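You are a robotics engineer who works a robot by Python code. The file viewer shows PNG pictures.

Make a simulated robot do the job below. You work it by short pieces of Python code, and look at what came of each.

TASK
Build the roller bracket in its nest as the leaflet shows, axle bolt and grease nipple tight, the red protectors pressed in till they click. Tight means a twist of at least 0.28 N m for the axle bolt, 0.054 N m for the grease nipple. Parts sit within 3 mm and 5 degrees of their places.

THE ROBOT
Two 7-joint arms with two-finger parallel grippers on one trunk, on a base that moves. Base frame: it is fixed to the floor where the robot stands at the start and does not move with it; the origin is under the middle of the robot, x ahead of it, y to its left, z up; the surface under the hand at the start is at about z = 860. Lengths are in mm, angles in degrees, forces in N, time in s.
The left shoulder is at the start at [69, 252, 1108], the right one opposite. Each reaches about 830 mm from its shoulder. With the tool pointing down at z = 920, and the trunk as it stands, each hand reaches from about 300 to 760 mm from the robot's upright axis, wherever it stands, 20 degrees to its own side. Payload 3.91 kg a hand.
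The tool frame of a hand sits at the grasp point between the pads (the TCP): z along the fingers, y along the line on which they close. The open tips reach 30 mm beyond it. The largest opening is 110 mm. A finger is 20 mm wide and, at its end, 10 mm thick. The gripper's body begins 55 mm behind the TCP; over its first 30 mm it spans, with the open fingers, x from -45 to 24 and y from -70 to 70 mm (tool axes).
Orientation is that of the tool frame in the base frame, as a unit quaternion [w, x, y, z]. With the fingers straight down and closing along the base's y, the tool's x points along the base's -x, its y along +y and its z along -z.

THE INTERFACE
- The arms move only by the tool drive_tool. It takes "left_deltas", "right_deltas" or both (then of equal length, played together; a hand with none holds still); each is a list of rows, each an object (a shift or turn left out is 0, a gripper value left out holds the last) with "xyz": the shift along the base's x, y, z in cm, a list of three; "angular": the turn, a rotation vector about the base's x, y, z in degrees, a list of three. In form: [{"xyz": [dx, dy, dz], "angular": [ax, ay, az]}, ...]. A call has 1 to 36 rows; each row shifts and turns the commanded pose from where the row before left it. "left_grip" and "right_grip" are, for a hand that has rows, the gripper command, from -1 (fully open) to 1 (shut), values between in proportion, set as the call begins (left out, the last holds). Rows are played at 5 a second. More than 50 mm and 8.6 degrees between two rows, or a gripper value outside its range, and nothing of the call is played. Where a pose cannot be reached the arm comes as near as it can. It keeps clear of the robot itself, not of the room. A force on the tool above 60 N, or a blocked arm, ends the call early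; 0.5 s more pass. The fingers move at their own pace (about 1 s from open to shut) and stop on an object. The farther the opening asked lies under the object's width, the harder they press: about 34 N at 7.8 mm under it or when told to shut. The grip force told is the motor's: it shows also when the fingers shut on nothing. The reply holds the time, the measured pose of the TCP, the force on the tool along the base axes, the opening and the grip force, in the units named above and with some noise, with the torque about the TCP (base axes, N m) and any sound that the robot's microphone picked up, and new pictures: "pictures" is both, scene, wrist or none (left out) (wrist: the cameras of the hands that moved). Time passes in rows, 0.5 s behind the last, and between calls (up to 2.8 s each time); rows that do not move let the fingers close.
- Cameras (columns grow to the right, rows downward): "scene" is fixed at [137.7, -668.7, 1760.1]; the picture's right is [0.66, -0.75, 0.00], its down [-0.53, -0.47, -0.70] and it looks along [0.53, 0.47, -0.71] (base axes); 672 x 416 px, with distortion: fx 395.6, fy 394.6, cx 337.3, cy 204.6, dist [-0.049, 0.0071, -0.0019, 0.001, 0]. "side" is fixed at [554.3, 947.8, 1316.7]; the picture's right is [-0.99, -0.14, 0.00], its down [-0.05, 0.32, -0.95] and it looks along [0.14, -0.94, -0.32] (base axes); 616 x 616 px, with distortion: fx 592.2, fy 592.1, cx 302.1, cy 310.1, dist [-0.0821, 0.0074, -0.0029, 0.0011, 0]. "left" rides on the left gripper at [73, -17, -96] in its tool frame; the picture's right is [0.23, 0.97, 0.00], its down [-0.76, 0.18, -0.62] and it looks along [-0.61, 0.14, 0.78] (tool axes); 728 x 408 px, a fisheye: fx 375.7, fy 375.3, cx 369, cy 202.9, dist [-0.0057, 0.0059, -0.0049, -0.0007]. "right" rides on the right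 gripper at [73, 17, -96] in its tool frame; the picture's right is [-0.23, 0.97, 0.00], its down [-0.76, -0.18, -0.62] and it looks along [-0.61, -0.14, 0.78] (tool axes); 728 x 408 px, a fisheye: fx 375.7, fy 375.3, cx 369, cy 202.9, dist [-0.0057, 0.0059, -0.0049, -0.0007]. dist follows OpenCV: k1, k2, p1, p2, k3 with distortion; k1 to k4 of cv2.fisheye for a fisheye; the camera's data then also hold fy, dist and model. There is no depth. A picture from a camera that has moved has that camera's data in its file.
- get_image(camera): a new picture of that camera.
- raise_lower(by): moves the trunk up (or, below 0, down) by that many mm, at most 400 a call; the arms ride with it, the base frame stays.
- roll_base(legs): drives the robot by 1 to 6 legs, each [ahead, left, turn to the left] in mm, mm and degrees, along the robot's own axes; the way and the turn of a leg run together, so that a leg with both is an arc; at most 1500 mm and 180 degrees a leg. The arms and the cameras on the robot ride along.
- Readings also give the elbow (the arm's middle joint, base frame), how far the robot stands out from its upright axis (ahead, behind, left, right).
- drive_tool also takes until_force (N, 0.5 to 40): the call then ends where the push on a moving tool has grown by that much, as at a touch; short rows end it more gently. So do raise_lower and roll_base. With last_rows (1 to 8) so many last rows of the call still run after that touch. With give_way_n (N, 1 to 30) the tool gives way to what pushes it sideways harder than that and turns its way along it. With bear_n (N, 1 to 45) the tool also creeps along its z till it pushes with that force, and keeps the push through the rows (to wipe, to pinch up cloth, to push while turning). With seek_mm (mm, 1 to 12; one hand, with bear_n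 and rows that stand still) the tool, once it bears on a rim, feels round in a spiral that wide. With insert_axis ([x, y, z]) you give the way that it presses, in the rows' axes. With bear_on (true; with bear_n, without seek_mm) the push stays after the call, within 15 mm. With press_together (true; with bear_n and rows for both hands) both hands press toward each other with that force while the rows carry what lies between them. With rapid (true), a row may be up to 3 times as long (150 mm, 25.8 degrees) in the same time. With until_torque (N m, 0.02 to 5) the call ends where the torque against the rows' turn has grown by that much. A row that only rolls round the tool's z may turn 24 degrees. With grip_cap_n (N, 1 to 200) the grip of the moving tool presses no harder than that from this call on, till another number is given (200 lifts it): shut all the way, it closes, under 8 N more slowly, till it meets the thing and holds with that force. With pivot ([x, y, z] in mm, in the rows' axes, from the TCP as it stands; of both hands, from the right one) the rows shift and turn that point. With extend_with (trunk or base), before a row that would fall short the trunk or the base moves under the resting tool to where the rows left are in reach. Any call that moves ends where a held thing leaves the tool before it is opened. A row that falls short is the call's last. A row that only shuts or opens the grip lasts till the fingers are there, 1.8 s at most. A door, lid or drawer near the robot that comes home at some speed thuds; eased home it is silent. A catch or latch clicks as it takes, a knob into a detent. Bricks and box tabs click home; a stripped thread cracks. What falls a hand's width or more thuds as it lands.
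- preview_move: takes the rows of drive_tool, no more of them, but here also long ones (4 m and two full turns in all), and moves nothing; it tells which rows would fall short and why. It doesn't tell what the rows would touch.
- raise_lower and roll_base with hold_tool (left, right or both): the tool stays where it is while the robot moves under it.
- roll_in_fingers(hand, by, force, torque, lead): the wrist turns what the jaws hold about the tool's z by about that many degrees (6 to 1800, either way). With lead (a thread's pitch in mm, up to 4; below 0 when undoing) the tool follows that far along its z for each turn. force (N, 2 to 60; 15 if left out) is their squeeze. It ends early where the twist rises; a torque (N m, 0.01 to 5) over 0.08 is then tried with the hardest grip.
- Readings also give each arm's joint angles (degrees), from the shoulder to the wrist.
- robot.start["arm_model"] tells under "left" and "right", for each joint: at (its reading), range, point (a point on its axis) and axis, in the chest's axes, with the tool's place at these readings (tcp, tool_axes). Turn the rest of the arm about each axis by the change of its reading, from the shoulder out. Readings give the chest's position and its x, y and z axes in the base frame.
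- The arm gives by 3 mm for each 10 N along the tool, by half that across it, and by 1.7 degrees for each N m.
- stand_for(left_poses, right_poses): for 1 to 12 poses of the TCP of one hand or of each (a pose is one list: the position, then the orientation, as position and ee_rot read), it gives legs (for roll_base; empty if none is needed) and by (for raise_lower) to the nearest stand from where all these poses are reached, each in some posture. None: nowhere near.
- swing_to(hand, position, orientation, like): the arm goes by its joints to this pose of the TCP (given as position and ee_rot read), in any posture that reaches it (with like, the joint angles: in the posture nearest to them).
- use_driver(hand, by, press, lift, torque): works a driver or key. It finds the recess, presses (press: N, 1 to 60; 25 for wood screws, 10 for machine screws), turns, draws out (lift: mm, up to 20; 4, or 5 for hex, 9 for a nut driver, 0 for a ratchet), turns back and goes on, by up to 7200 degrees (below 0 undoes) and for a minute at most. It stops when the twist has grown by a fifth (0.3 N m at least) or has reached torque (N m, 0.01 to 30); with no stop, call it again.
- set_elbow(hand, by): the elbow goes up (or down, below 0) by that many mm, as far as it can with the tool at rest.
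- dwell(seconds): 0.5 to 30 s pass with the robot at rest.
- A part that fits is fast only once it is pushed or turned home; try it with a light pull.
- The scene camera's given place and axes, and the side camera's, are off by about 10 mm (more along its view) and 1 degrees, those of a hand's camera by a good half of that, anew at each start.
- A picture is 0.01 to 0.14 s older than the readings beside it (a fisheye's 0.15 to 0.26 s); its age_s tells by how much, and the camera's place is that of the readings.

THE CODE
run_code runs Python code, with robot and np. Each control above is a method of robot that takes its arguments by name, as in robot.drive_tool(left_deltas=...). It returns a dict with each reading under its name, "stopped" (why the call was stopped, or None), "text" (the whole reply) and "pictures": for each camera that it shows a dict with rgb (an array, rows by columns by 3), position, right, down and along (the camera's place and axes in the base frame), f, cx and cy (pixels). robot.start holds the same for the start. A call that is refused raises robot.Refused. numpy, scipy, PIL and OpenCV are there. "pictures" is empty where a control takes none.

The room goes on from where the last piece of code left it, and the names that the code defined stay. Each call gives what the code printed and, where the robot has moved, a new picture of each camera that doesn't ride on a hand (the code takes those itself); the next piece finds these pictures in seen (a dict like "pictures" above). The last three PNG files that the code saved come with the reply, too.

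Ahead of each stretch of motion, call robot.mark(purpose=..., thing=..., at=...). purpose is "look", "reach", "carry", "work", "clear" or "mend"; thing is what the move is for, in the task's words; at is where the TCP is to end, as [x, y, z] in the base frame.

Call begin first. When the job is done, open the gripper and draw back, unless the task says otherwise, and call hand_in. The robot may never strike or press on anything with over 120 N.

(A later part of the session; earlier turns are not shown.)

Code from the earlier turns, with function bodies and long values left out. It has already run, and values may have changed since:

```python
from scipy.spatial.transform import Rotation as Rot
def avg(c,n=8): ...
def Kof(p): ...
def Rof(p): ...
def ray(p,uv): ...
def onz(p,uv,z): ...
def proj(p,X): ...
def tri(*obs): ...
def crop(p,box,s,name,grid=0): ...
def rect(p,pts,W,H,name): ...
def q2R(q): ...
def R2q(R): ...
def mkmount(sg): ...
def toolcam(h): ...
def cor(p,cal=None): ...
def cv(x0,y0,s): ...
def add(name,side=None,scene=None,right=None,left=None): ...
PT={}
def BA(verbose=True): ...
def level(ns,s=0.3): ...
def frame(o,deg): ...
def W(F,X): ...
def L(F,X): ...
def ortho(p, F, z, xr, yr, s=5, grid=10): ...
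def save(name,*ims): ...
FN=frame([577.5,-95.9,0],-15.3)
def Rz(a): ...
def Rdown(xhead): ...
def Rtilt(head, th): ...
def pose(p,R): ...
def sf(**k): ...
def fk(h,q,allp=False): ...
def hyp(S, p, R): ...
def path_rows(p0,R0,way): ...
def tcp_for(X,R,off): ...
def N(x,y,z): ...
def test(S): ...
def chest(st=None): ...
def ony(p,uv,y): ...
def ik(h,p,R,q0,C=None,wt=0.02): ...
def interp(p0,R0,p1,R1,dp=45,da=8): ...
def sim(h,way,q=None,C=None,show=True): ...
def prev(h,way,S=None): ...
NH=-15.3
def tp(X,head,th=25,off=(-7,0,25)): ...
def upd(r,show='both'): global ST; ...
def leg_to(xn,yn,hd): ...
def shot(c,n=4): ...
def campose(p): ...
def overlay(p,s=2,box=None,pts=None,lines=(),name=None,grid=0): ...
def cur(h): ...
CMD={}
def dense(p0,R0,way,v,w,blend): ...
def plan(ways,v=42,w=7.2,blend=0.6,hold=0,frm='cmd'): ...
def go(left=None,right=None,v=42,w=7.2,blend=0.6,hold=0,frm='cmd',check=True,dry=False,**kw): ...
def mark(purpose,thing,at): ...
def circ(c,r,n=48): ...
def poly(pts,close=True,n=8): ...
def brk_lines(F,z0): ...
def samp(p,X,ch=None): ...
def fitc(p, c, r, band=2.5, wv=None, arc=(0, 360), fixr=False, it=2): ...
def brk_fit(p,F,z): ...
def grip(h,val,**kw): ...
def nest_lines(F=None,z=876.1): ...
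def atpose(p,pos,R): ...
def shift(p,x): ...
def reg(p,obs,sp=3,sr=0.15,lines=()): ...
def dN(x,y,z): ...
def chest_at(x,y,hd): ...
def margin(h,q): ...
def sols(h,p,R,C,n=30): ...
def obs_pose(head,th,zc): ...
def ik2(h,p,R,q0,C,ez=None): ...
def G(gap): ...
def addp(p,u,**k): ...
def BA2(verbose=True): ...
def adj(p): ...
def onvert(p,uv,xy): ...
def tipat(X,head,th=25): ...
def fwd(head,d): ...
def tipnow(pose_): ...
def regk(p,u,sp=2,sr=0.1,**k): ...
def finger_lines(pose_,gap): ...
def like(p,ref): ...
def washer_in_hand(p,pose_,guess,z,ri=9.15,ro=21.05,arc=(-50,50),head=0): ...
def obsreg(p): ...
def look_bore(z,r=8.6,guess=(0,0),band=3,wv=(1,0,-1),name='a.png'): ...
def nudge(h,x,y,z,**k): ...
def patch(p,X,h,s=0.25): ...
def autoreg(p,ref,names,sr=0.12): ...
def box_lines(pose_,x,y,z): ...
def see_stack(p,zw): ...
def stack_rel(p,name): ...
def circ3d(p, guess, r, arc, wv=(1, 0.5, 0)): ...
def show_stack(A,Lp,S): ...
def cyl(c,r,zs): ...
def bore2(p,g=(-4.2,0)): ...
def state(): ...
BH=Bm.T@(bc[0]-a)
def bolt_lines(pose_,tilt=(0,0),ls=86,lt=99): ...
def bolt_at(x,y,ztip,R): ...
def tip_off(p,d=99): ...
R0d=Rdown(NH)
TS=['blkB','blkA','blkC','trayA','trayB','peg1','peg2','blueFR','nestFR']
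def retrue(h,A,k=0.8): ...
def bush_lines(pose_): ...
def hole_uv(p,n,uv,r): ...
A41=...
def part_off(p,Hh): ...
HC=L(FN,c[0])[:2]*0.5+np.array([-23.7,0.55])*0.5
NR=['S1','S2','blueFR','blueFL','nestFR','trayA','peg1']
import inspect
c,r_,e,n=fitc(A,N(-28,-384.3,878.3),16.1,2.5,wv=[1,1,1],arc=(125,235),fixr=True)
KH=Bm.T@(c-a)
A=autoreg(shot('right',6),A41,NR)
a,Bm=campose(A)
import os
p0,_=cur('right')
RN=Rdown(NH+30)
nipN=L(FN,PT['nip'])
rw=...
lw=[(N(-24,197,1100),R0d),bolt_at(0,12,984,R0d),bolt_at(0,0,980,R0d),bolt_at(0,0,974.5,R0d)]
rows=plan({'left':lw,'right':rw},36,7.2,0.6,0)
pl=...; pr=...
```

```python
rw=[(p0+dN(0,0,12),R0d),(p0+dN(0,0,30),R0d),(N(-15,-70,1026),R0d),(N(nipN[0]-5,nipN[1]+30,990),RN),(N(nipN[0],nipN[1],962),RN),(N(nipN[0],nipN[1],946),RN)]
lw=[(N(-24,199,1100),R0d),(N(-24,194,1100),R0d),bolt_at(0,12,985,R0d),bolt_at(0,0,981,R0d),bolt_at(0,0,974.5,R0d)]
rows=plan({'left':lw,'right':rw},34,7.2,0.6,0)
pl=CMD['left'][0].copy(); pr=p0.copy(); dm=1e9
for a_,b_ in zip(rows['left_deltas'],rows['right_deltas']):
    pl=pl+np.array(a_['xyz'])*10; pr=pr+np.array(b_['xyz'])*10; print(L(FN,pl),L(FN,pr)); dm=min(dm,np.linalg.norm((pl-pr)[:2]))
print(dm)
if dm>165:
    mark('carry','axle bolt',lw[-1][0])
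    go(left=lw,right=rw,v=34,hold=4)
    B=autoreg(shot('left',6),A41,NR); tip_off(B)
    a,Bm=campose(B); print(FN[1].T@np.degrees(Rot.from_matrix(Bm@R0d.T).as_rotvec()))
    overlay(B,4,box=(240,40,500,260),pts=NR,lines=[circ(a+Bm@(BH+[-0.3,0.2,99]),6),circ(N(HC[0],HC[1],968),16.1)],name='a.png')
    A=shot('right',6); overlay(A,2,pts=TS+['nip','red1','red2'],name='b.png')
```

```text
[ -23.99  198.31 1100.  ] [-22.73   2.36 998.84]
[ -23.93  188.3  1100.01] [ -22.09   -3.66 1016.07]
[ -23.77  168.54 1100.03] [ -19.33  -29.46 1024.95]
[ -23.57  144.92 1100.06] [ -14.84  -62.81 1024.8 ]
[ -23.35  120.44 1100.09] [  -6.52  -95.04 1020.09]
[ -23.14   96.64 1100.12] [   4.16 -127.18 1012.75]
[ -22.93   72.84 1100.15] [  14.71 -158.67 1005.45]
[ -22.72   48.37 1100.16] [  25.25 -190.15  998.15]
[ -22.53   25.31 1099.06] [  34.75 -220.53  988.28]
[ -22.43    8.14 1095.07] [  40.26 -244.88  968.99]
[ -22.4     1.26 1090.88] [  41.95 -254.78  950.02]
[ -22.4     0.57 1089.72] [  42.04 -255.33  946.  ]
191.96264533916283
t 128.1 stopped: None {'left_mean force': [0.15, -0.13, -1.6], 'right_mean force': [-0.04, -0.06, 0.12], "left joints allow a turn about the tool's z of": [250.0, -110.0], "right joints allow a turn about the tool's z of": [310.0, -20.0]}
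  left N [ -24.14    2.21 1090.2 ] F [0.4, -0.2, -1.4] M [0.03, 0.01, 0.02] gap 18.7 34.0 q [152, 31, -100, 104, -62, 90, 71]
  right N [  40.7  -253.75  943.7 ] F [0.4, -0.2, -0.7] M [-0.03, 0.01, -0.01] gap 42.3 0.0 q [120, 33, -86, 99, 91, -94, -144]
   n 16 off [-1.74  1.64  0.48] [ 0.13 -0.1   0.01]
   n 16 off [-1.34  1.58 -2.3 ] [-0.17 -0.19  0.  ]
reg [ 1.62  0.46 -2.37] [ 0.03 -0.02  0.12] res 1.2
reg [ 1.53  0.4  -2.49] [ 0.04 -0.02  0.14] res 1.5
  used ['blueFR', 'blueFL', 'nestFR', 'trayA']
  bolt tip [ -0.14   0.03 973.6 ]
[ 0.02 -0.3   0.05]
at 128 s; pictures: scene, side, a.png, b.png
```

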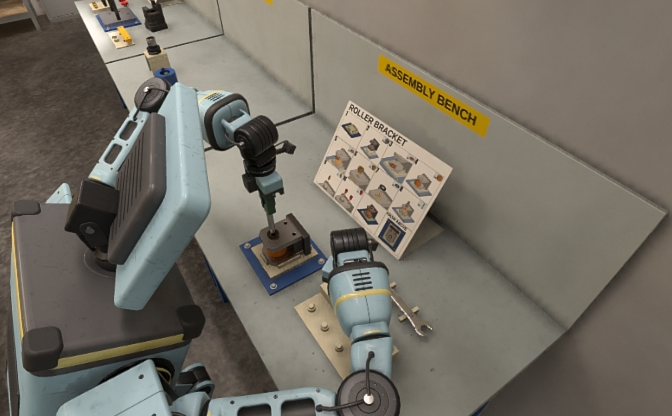

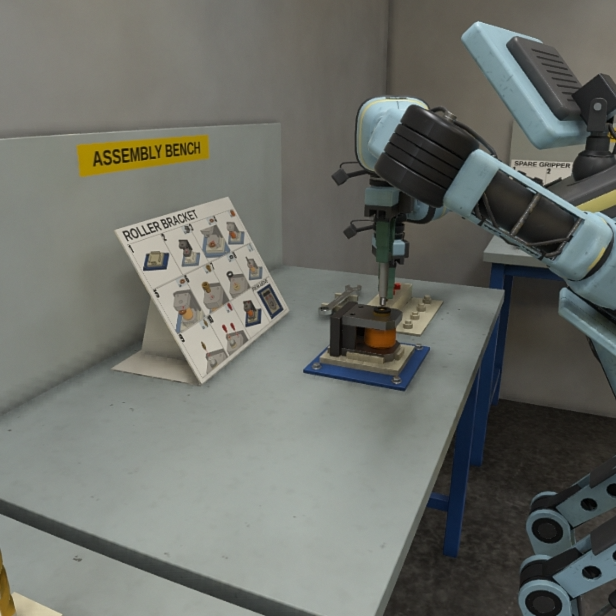

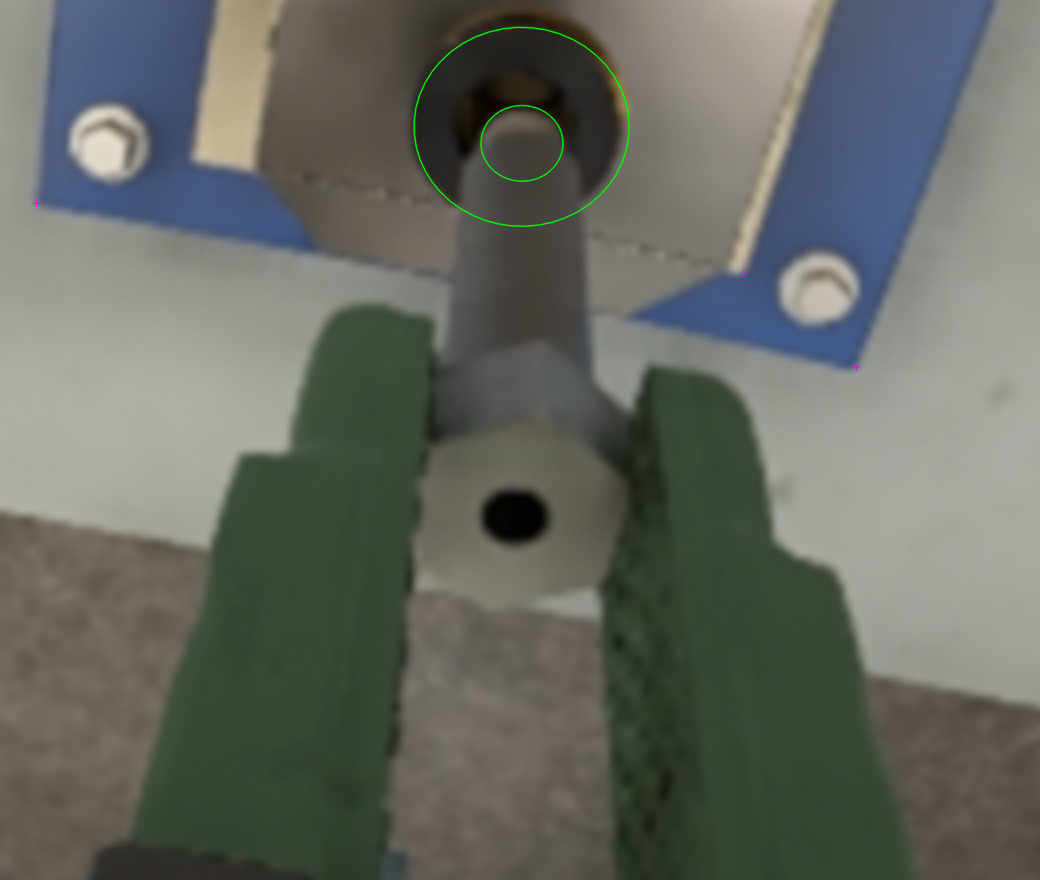

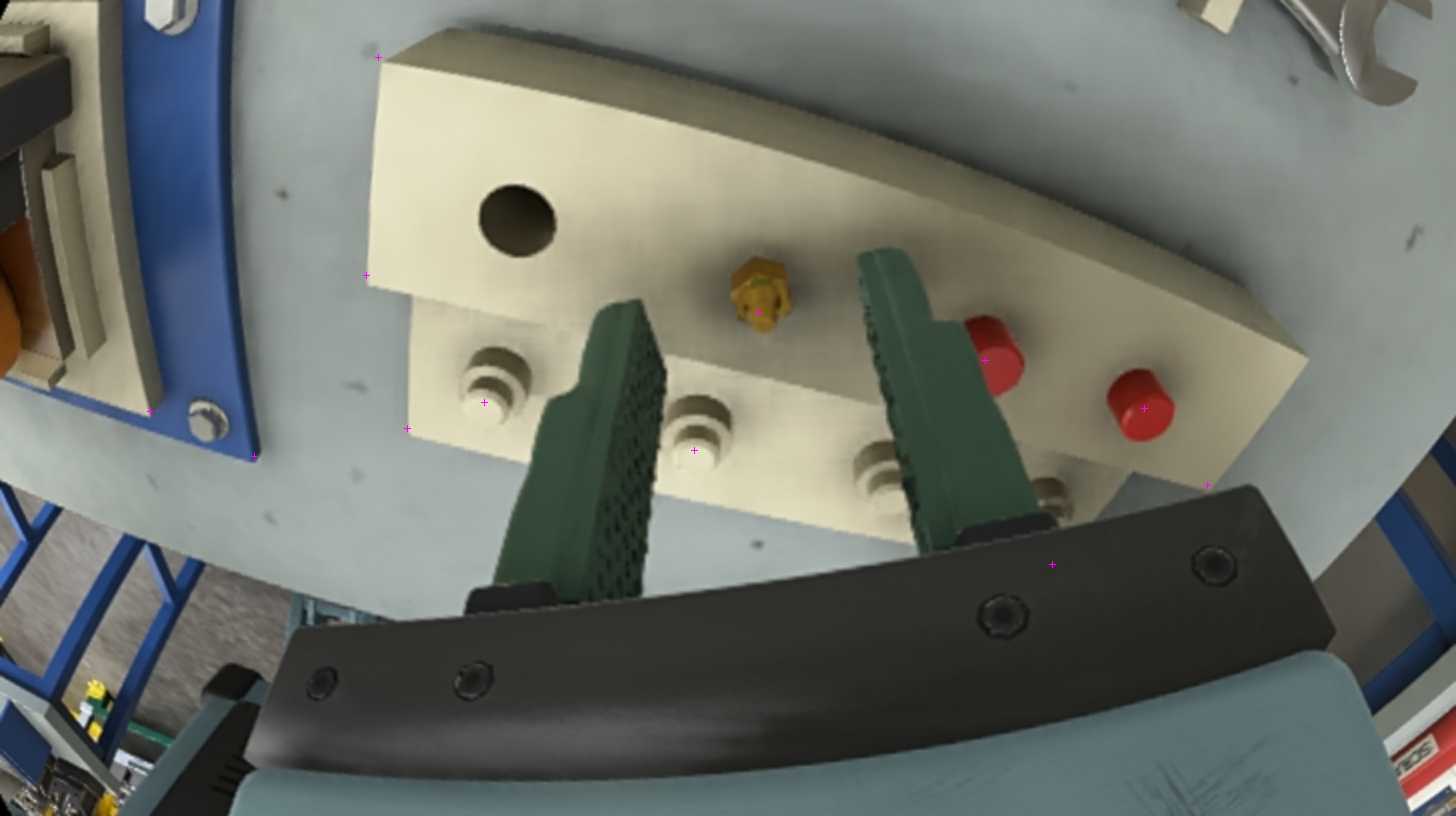

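```python
B52=B
mark('carry','axle bolt',bolt_at(0,0,893,R0d)[0])
r=nudge('left',0,0,-84,v=5,hold=1,until_force=7)
B=autoreg(shot('left',6),A41,NR); tip_off(B)
a,Bm=campose(B); print(FN[1].T@np.degrees(Rot.from_matrix(Bm@R0d.T).as_rotvec()))
overlay(B,2,pts=NR,lines=[circ(a+Bm@BH,3),circ(N(HC[0],HC[1],968),16.1)],name='a.png');
```

```text
t 131.9 stopped: None {"left joints allow a turn about the tool's z of": [250.0, -110.0]}
  left N [ -23.42    0.33 1005.  ] F [3.2, 1.9, 1.5] M [-0.09, -0.18, -0.02] gap 18.9 33.6 q [145, 31, -105, 110, -70, 82, 75]
   n 18 off [-1.01 -0.24 -0.72] [-0.15 -0.6  -0.1 ]
reg [ 1.31  0.41 -1.38] [-0.06 -0.18  0.17] res 2.1
reg [ 1.35  0.22 -1.42] [-0.05 -0.19  0.12] res 2.0
  used ['S1', 'blueFR', 'blueFL', 'trayA']
  bolt tip [  1.27  -0.15 889.85]
[-0.08 -0.81  0.13]
at 132 s; pictures: scene, side, a.png
```

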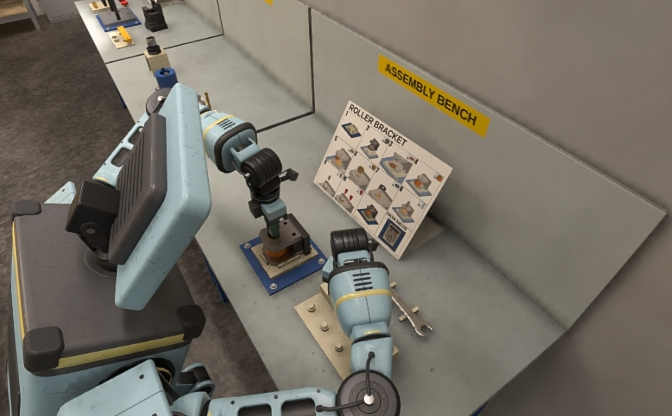

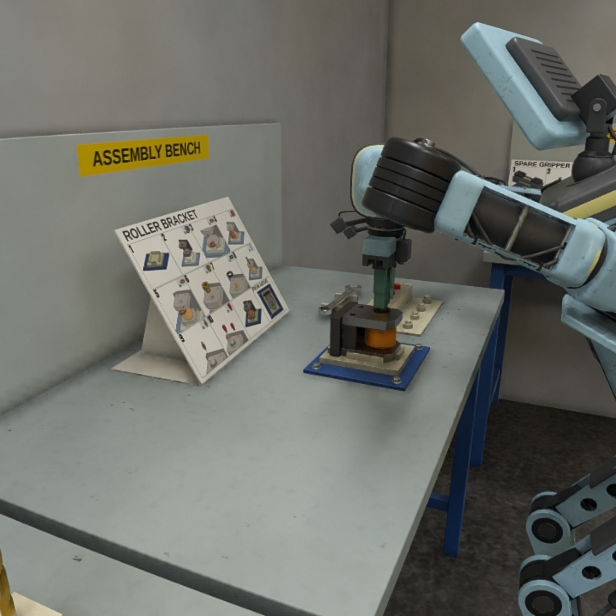

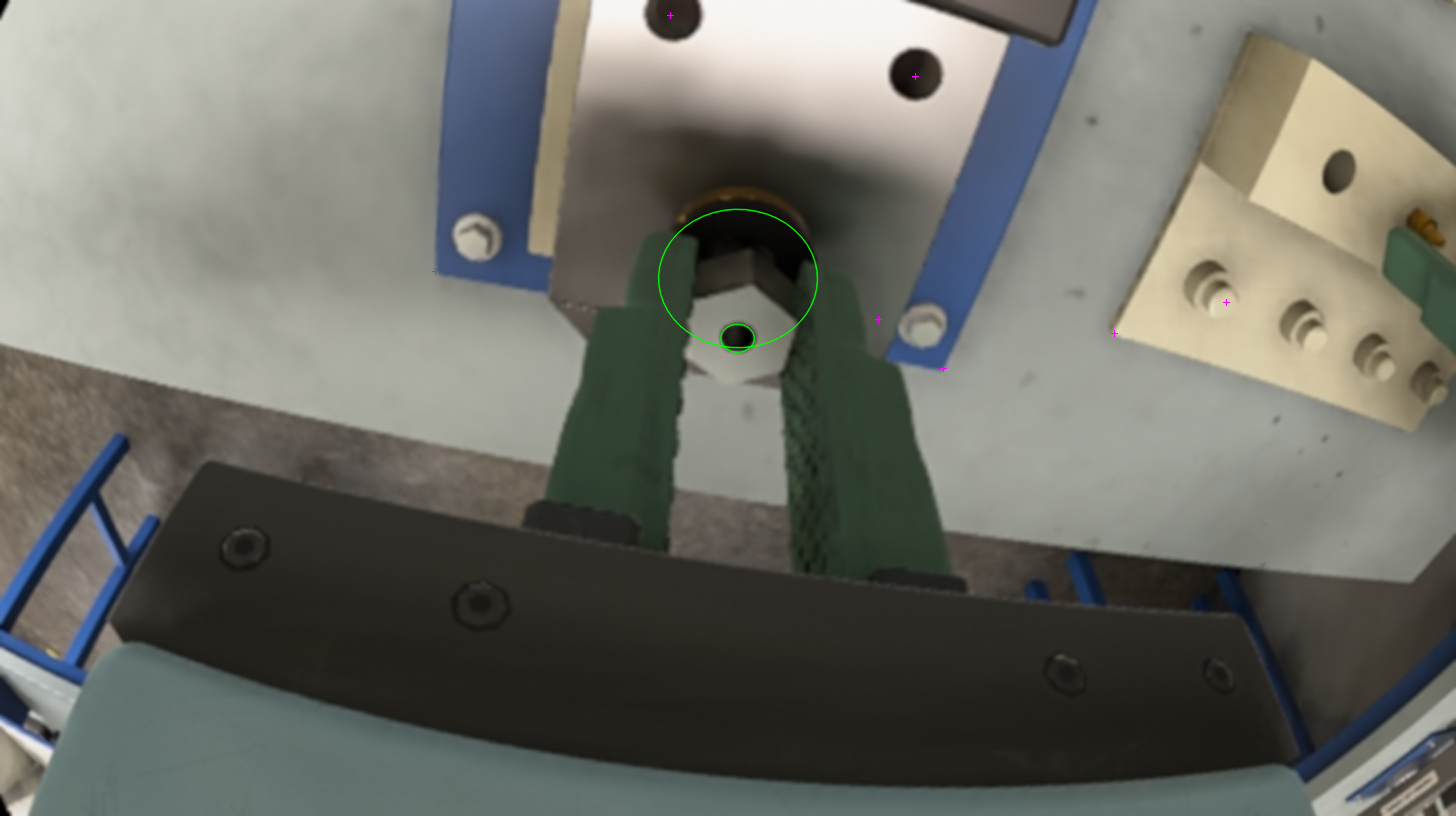

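```python
B=autoreg(shot('left',6),A41,NR); tip_off(B); B53=B
mark('work','axle bolt',bolt_at(0,0,884.5,R0d)[0])
r=upd(robot.drive_tool(left_deltas=[{'xyz':[0,0,0]}]*5,bear_n=6),'left'); CMD.pop('left',None)
print(r['text'][-500:])
B=autoreg(shot('left',6),A41,NR); tip_off(B); part_off(B,BH)
a,Bm=campose(B); print(FN[1].T@np.degrees(Rot.from_matrix(Bm@R0d.T).as_rotvec()), FN[1].T@np.degrees(Rot.from_matrix(cur('left')[1]@R0d.T).as_rotvec()))
overlay(B,2,pts=NR,lines=[circ(a+Bm@BH,3)],name='a.png');
S=shot('side',8); crop(S,(330,270,430,370),8,'b.png');
```

```text
reg [ 1.31  0.41 -1.38] [-0.06 -0.18  0.17] res 2.1
reg [ 1.35  0.2  -1.45] [-0.03 -0.18  0.14] res 1.9
  used ['S1', 'blueFR', 'blueFL', 'trayA']
  bolt tip [  1.2   -0.17 889.83]
t 133.1 stopped: None {'left_mean force': [5.04, 1.32, 3.86], 'right_mean force': [-0.06, 0.06, 0.15], "left joints allow a turn about the tool's z of": [250.0, -110.0]}
  left N [ -23.42    0.33 1005.  ] F [5.0, 2.5, 4.4] M [-0.09, -0.1, -0.03] gap 18.8 34.4 q [145, 31, -105, 110, -70, 82, 75]
: [-0.04, 0.0, -0.02]
right_finger_gap: 42.3
right_finger_force: 0.0
right_joint angles: [119.8, 33.0, -85.6, 99.0, 90.8, -94.5, -144.2]
right_elbow: [332.7, -568.1, 1110.1]
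left joints allow a turn about the tool's z of: [250.0, -110.0]
trunk travel left (down, up): [-370.0, 144.0]
robot x, y, heading: [85.5, -78.5, -15.3]
stands out: [614.0, 301.0, 469.0, 474.0]
chest position: [139.5, -91.3, 1114.9]
chest axes: [[0.8395, -0.2334, -0.4908], [0.2677, 0.9635, -0.0002], [0.4729, -0.1312, 0.8713]]
reg [ 1.46  0.19 -2.25] [-0.03 -0.12  0.17] res 1.8
reg [ 1.3   0.34 -2.26] [-0.05 -0.15  0.18] res 2.1
  used ['S1', 'blueFR', 'blueFL', 'trayA']
  bolt tip [  1.18  -0.19 889.03]
  part [ -0.12  -0.03 988.02]
[-0.09 -0.8   0.2 ] [-0.15 -0.6  -0.1 ]
at 133 s; pictures: scene, side, a.png, b.png
```

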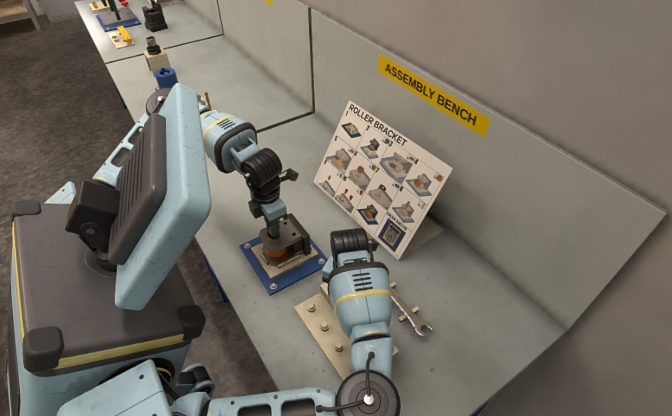

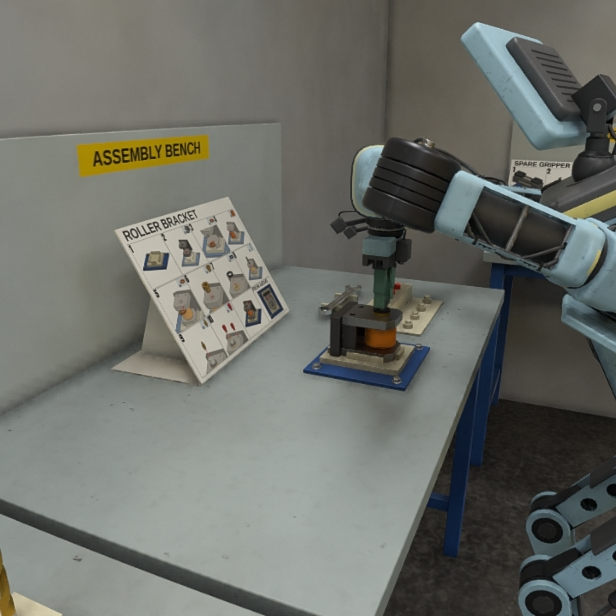

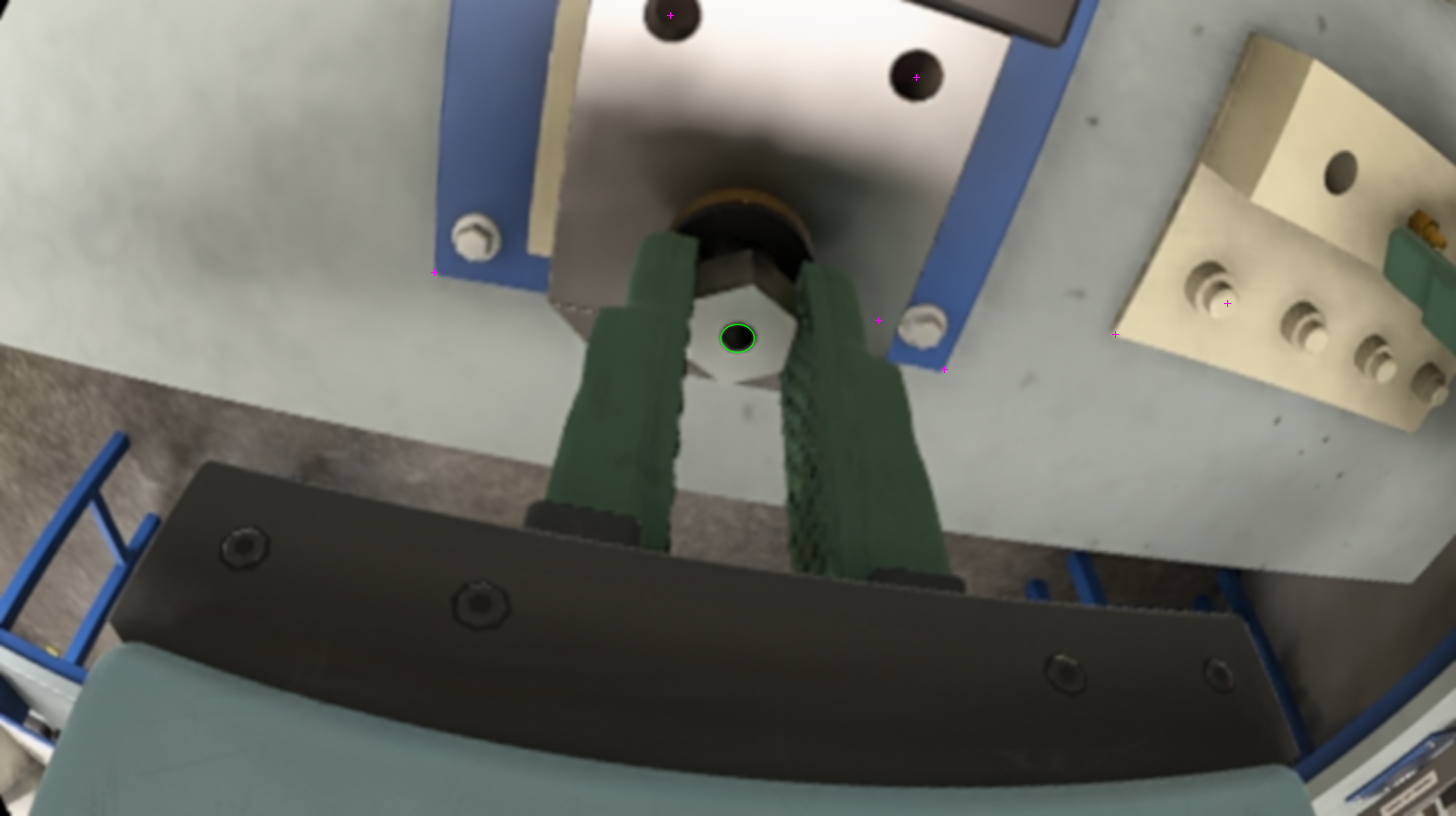

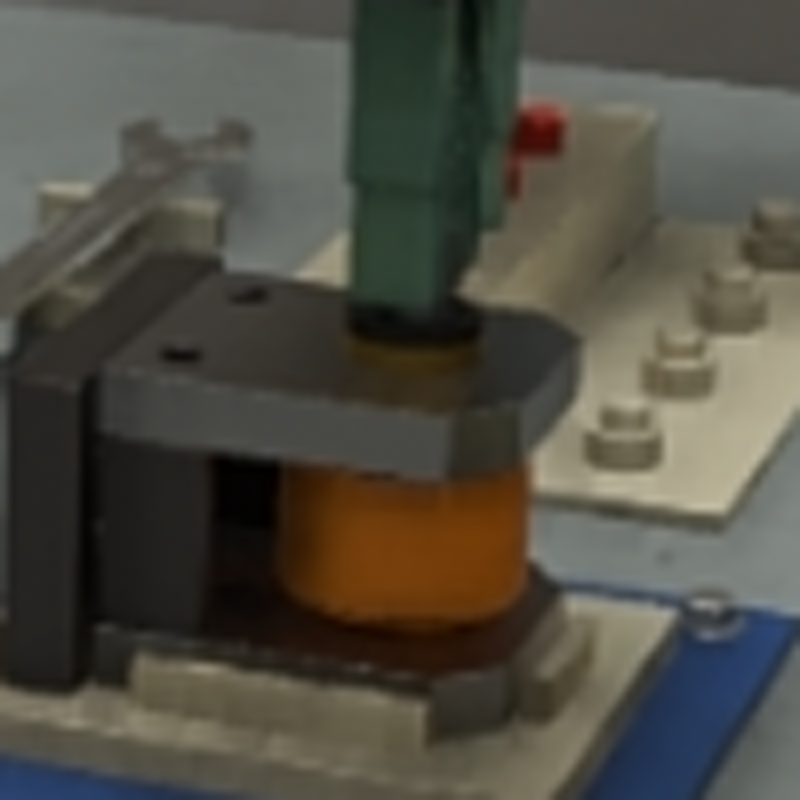

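```python
a,Bm=campose(B)
ls=[]
for sy in (-1,1):
    g=9.5*sy
    ls.append(a+np.array([[-10,g,0],[-10,g,30],[10,g,30],[10,g,0]])@Bm.T)
    ls.append(a+np.array([[10,g,30],[10,g+10*sy,30],[10,g+10*sy,10]])@Bm.T)
overlay(B,6,box=(280,80,470,240),lines=ls,name='a.png')
print(os.listdir('pics')[:20],len(os.listdir('pics')))
S=shot('scene',8); crop(S,(305,95,460,265),7,'b.png')
S=shot('side',8); crop(S,(110,190,295,390),6,'c.png');
```

```text
['213_right.png', '294_right.json', '813_left.json', '321_left.json', '459_right.png', '1013_right.json', '001_scene.png', '629_side.json', '909_right.json', '595_side.png', '1044_right.json', '938_right.png', '687_left.png', '714_right.json', '345_side.png', '162_left.png', '636_left.json', '232_side.json', '747_left.png', '403_right.json'] 1860
at 133 s; pictures: a.png, b.png, c.png
```

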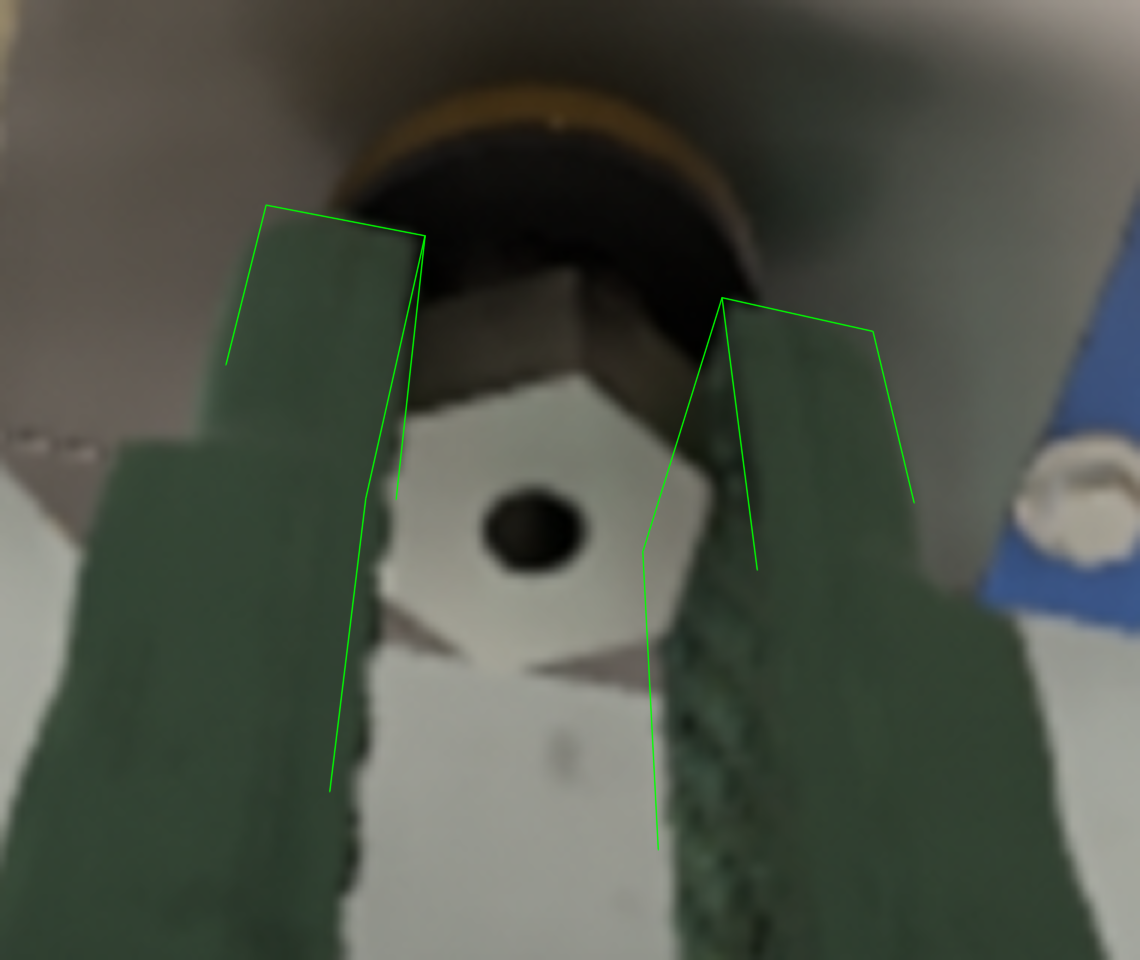

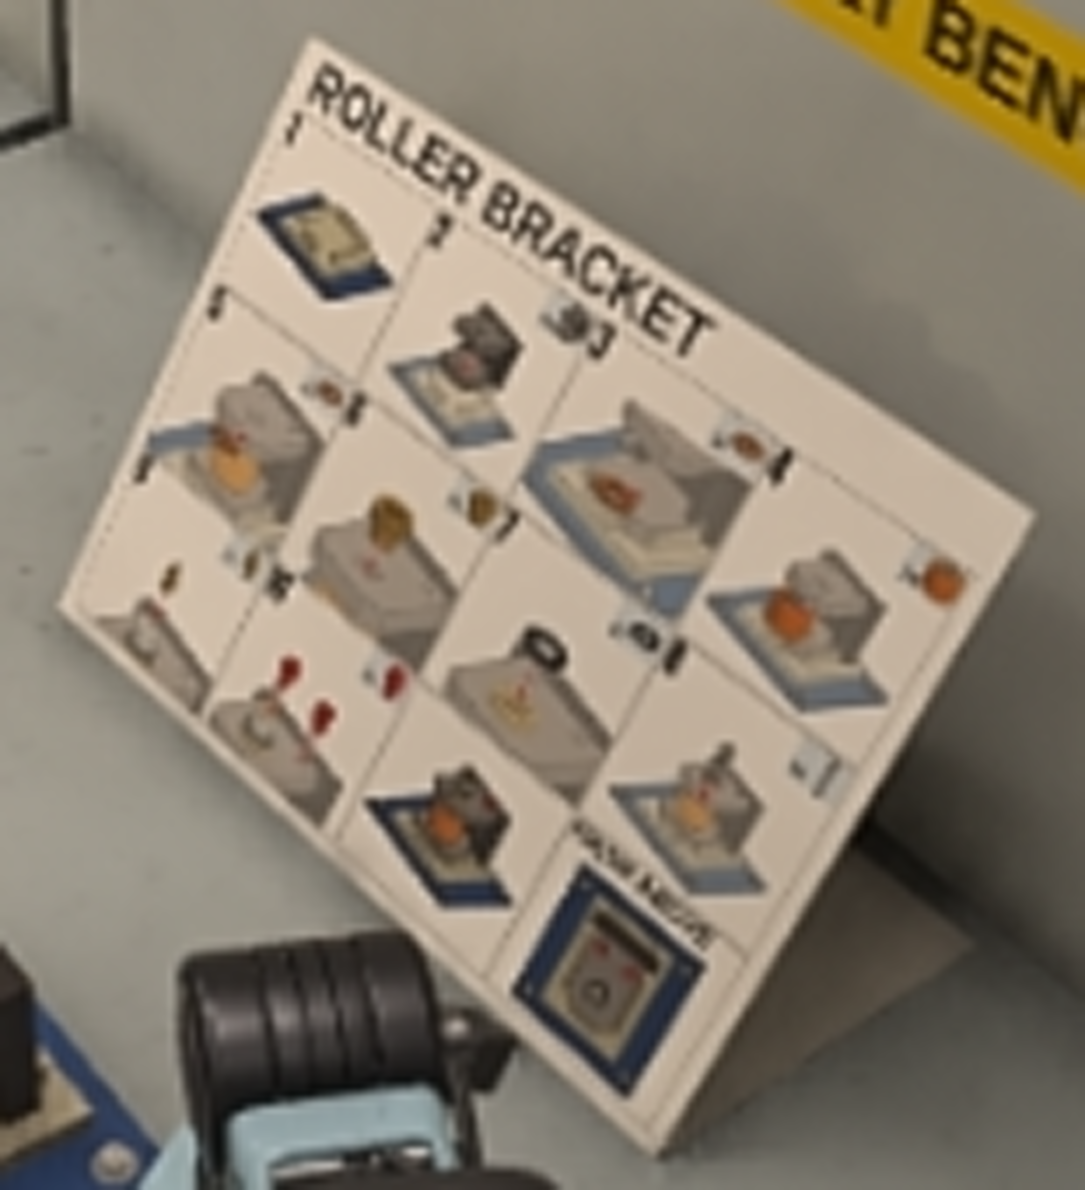

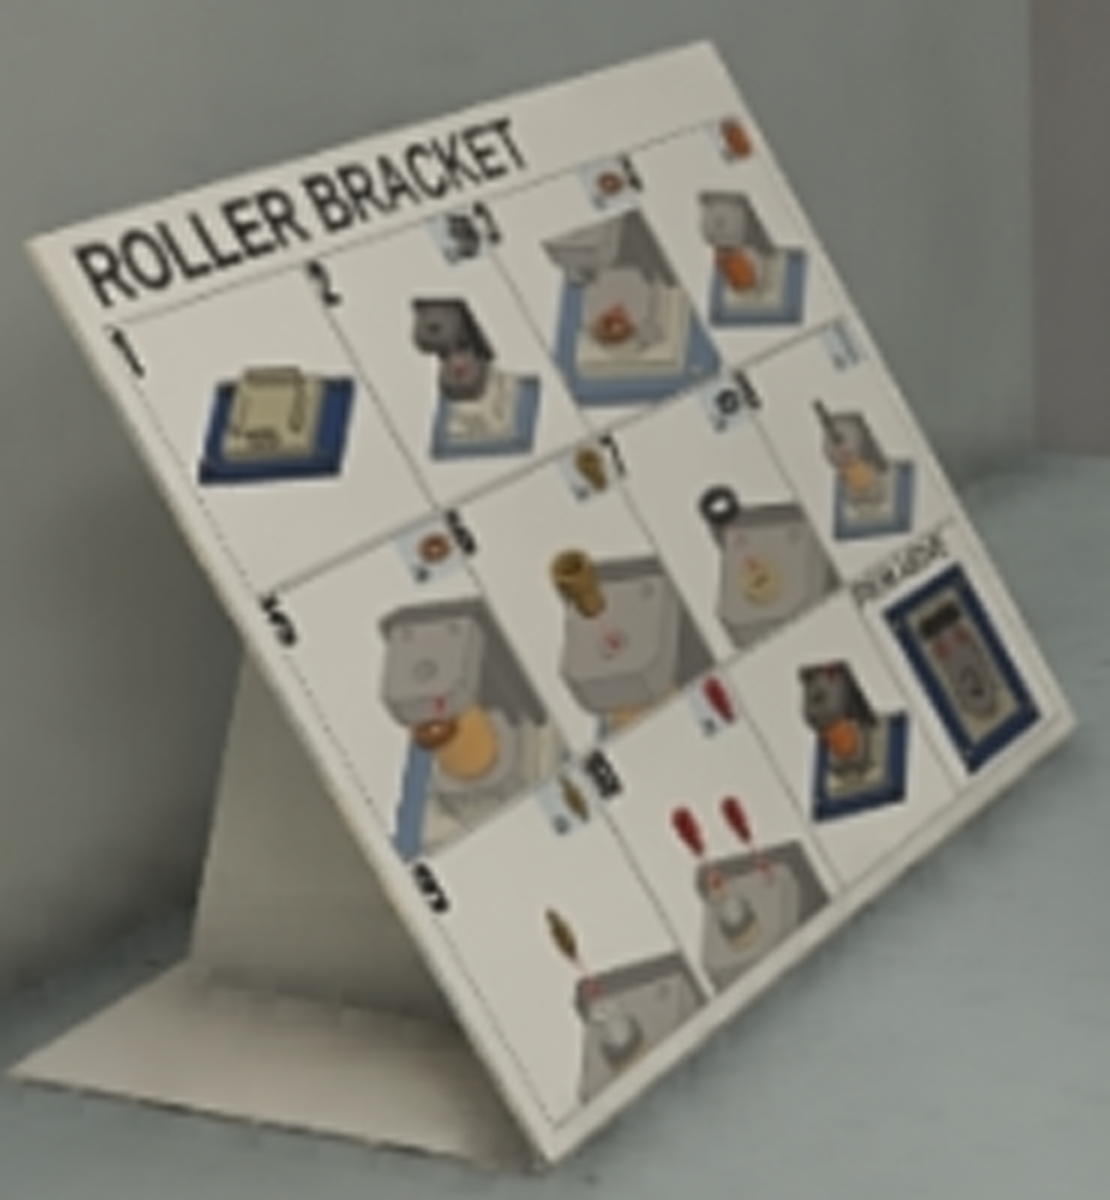

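```python
rows=[{'xyz':(dN(0.5,0.3,0)/10).tolist(),'angular':[0,0,-8]}]+[{'xyz':[0,0,0],'angular':[0,0,-23.2]}]*10+[{'xyz':[0,0,0]}]*2
r=upd(robot.drive_tool(left_deltas=rows,pivot=(R0d@np.array([-1.1,0,0])).tolist(),bear_n=5,until_torque=0.22),'left')
B=shot('left',6); overlay(B,2,pts=list(PT),name='a.png');
```

```text
t 136.6 stopped: None {'left_mean force': [4.27, -0.53, 2.19], 'right_mean force': [0.15, 0.3, 0.21], "left joints allow a turn about the tool's z of": [10.0, -350.0]}
  left N [ -23.47    1.67 1003.6 ] F [3.9, -0.1, 2.4] M [0.02, 0.02, 0.03] gap 18.8 33.9 q [124, 32, -80, 110, -82, 100, -161]
at 137 s; pictures: scene, side, a.png
```

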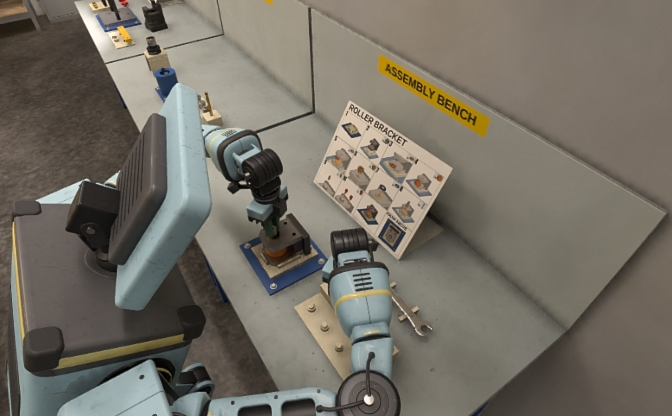

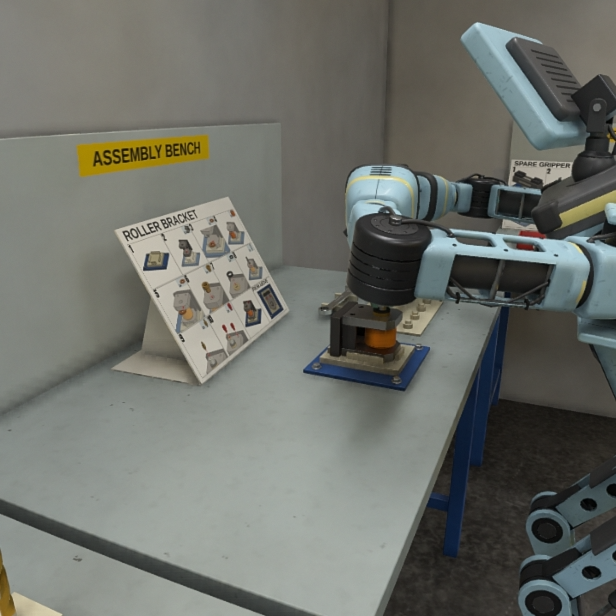

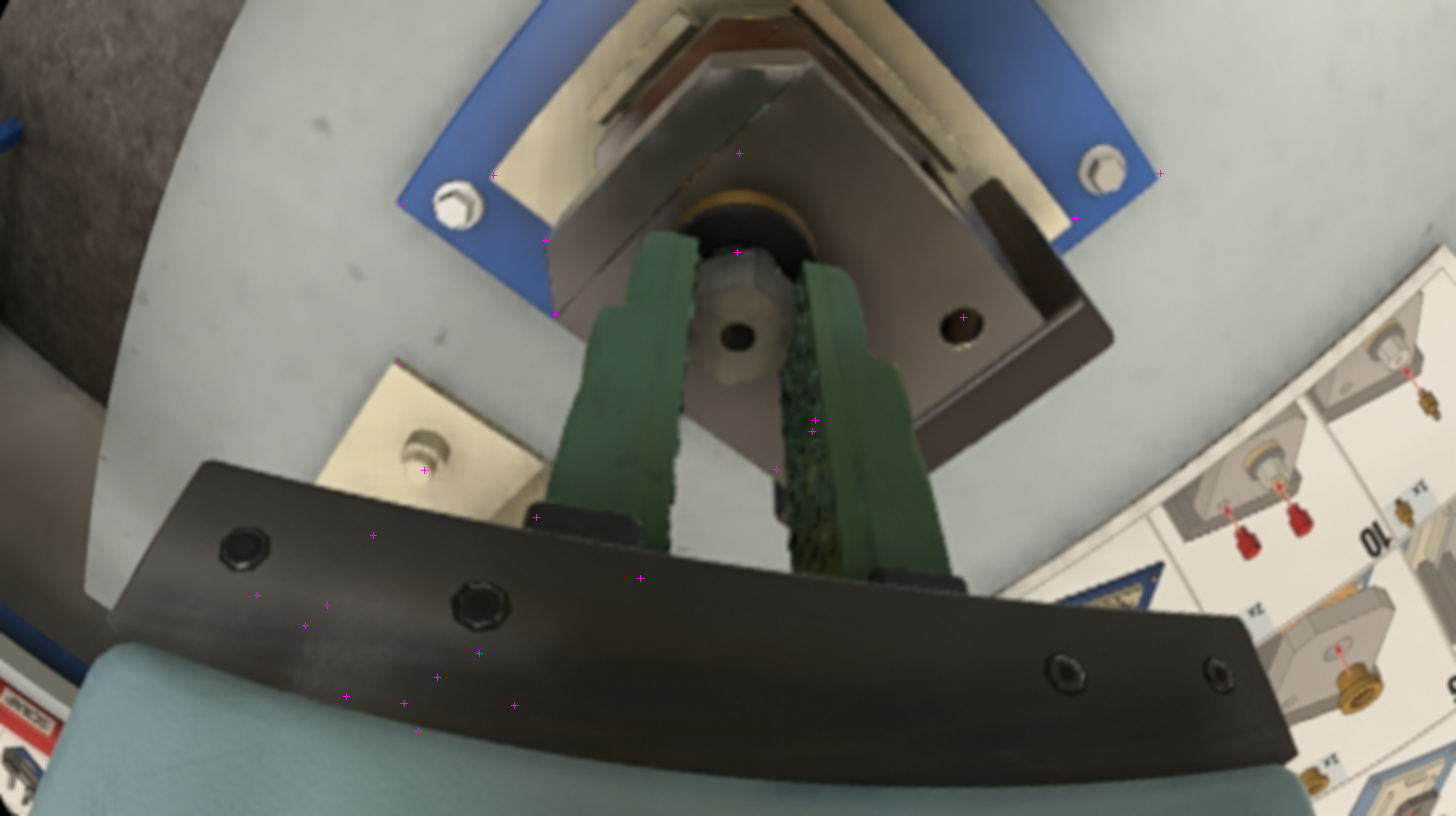

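```python
grip('left',G(30))
rows=[{'xyz':(dN(1.2,-0.95,0.8)/10).tolist(),'angular':[0,0,8]}]+[{'xyz':[0,0,0],'angular':[0,0,23.2]}]*10+[{'xyz':[0,0,0]}]*2
r=upd(robot.drive_tool(left_deltas=rows),'left')
B=autoreg(shot('left',6),B53,['S1','blueFR','blueFL','trayA','peg1','peg2'])
a,Bm=campose(B); print('tcp',L(FN,a),FN[1].T@np.degrees(Rot.from_matrix(Bm@R0d.T).as_rotvec()), FN[1].T@np.degrees(Rot.from_matrix(cur('left')[1]@R0d.T).as_rotvec()))
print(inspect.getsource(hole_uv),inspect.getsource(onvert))
overlay(B,2,pts=NR,lines=[circ(a+Bm@np.array([0,0,16.2]),3)],name='a.png');
```

```text
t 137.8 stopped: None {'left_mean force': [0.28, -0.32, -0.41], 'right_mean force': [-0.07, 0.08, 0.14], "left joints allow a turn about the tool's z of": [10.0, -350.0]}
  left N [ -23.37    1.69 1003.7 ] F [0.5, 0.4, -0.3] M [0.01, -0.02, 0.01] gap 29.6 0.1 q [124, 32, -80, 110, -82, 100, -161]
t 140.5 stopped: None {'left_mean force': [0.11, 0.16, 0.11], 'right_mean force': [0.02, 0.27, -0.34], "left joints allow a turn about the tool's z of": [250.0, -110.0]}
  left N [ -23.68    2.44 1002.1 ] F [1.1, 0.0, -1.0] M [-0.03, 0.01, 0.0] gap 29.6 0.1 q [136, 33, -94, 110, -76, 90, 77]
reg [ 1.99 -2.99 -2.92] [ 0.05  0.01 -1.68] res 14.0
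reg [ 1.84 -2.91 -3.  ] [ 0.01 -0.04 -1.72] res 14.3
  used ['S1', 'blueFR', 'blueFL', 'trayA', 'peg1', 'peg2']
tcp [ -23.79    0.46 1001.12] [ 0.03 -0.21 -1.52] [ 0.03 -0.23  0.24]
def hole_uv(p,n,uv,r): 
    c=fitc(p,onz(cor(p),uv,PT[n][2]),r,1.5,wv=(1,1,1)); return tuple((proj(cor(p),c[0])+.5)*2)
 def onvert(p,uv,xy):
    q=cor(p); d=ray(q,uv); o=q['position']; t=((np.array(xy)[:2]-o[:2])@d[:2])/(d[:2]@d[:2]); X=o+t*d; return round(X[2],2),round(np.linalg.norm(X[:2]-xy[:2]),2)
at 141 s; pictures: scene, side, a.png
```

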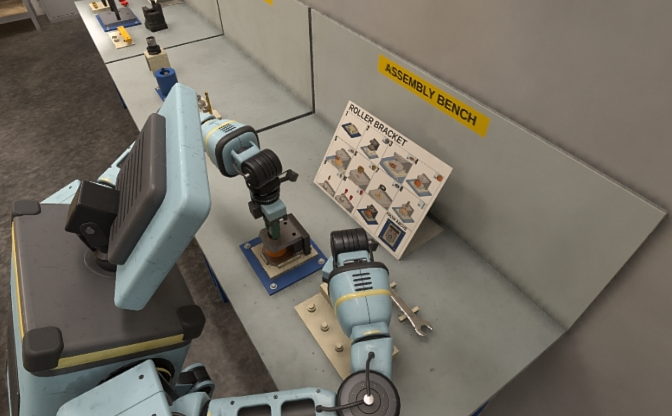

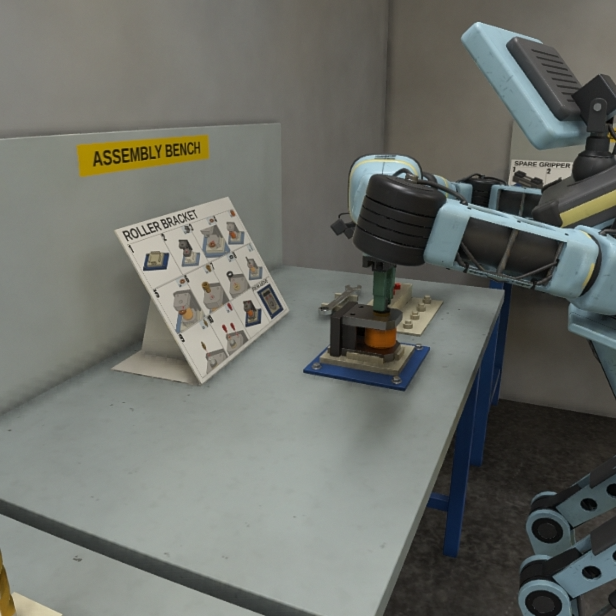

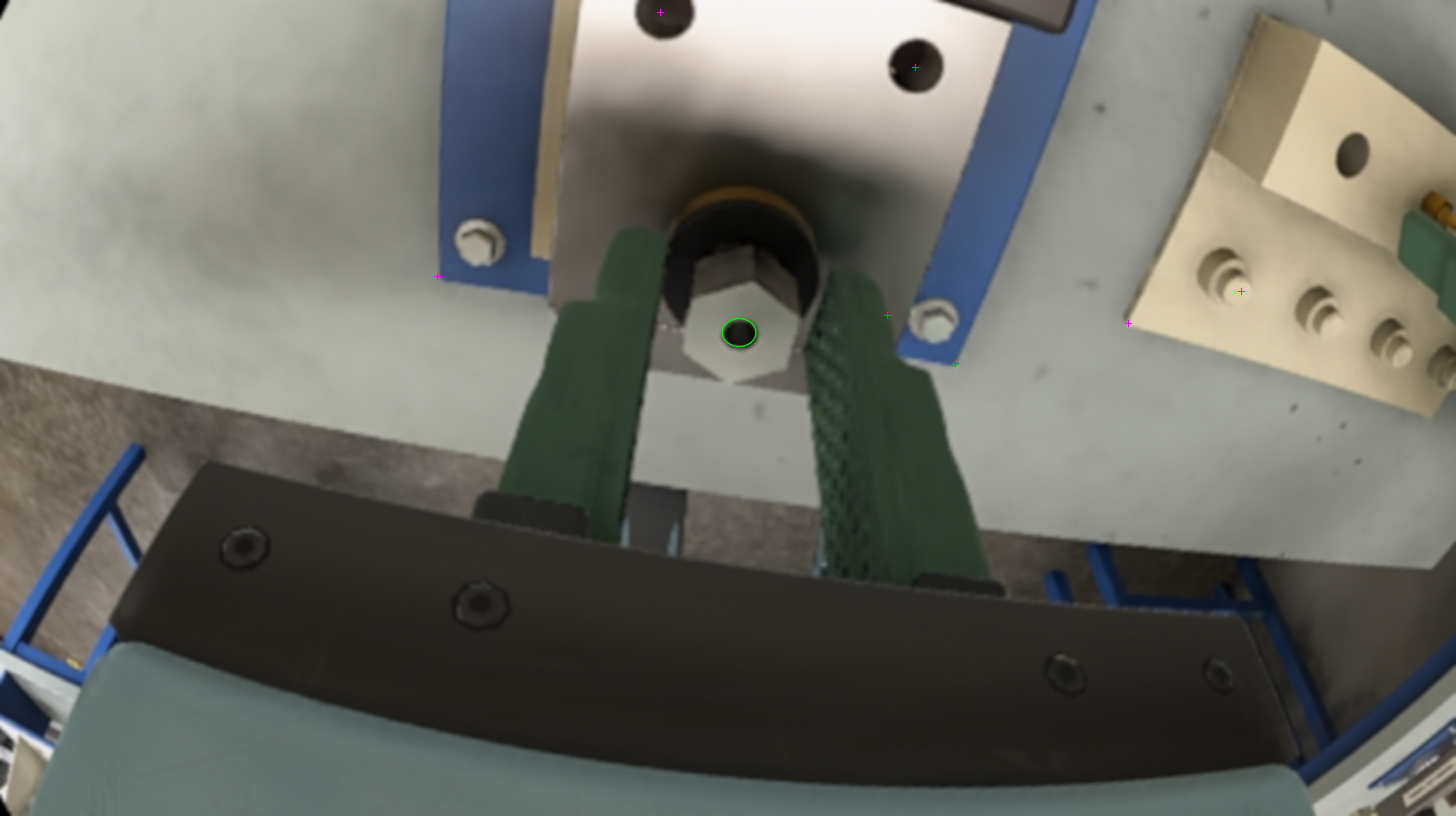

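```python
NL=['S1','blueFR','blueFL','trayA','peg1','peg2']
def head_meas(B,z0=986):
    a,Bm=campose(B)
    c,r_,e,n=fitc(B,N(HC[0],HC[1],z0),3.0,2.2,wv=[1,1,1],it=3)
    uv=proj(cor(B),c); z,d=onvert(B,uv,N(HC[0]-0.1,HC[1],0))
    X=onz(cor(B),uv,z)
    print('tcp',L(FN,a),'head z',z,'miss',d,'r',r_,'in tool',Bm.T@(X-a)); return X
B=autoreg(shot('left',8),B53,NL); X=head_meas(B); B54=B
head_meas(B53,988.5)
def hexl(c,af,hd): 
    an=np.radians(hd+np.arange(7)*60); return np.array(c)+np.c_[np.cos(an),np.sin(an),0*an]*af/np.sqrt(3)
overlay(B,6,box=(280,80,470,240),lines=[hexl(X,19,NH),hexl(X-[0,0,15.5],19,NH),circ(N(HC[0],HC[1],968),16.1)],name='a.png');
```

```text
reg [ 1.99 -2.99 -2.92] [ 0.05  0.01 -1.68] res 14.0
reg [ 1.84 -2.88 -2.94] [ 0.01 -0.04 -1.71] res 14.3
  used ['S1', 'blueFR', 'blueFL', 'trayA', 'peg1', 'peg2']
tcp [ -23.78    0.48 1001.17] head z 985.95 miss 0.45 r 3.02 in tool [ 0.23  0.17 15.23]
tcp [ -22.5     0.73 1005.06] head z 988.56 miss 0.06 r 3.0 in tool [-1.3   0.03 16.49]
at 141 s; pictures: a.png
```

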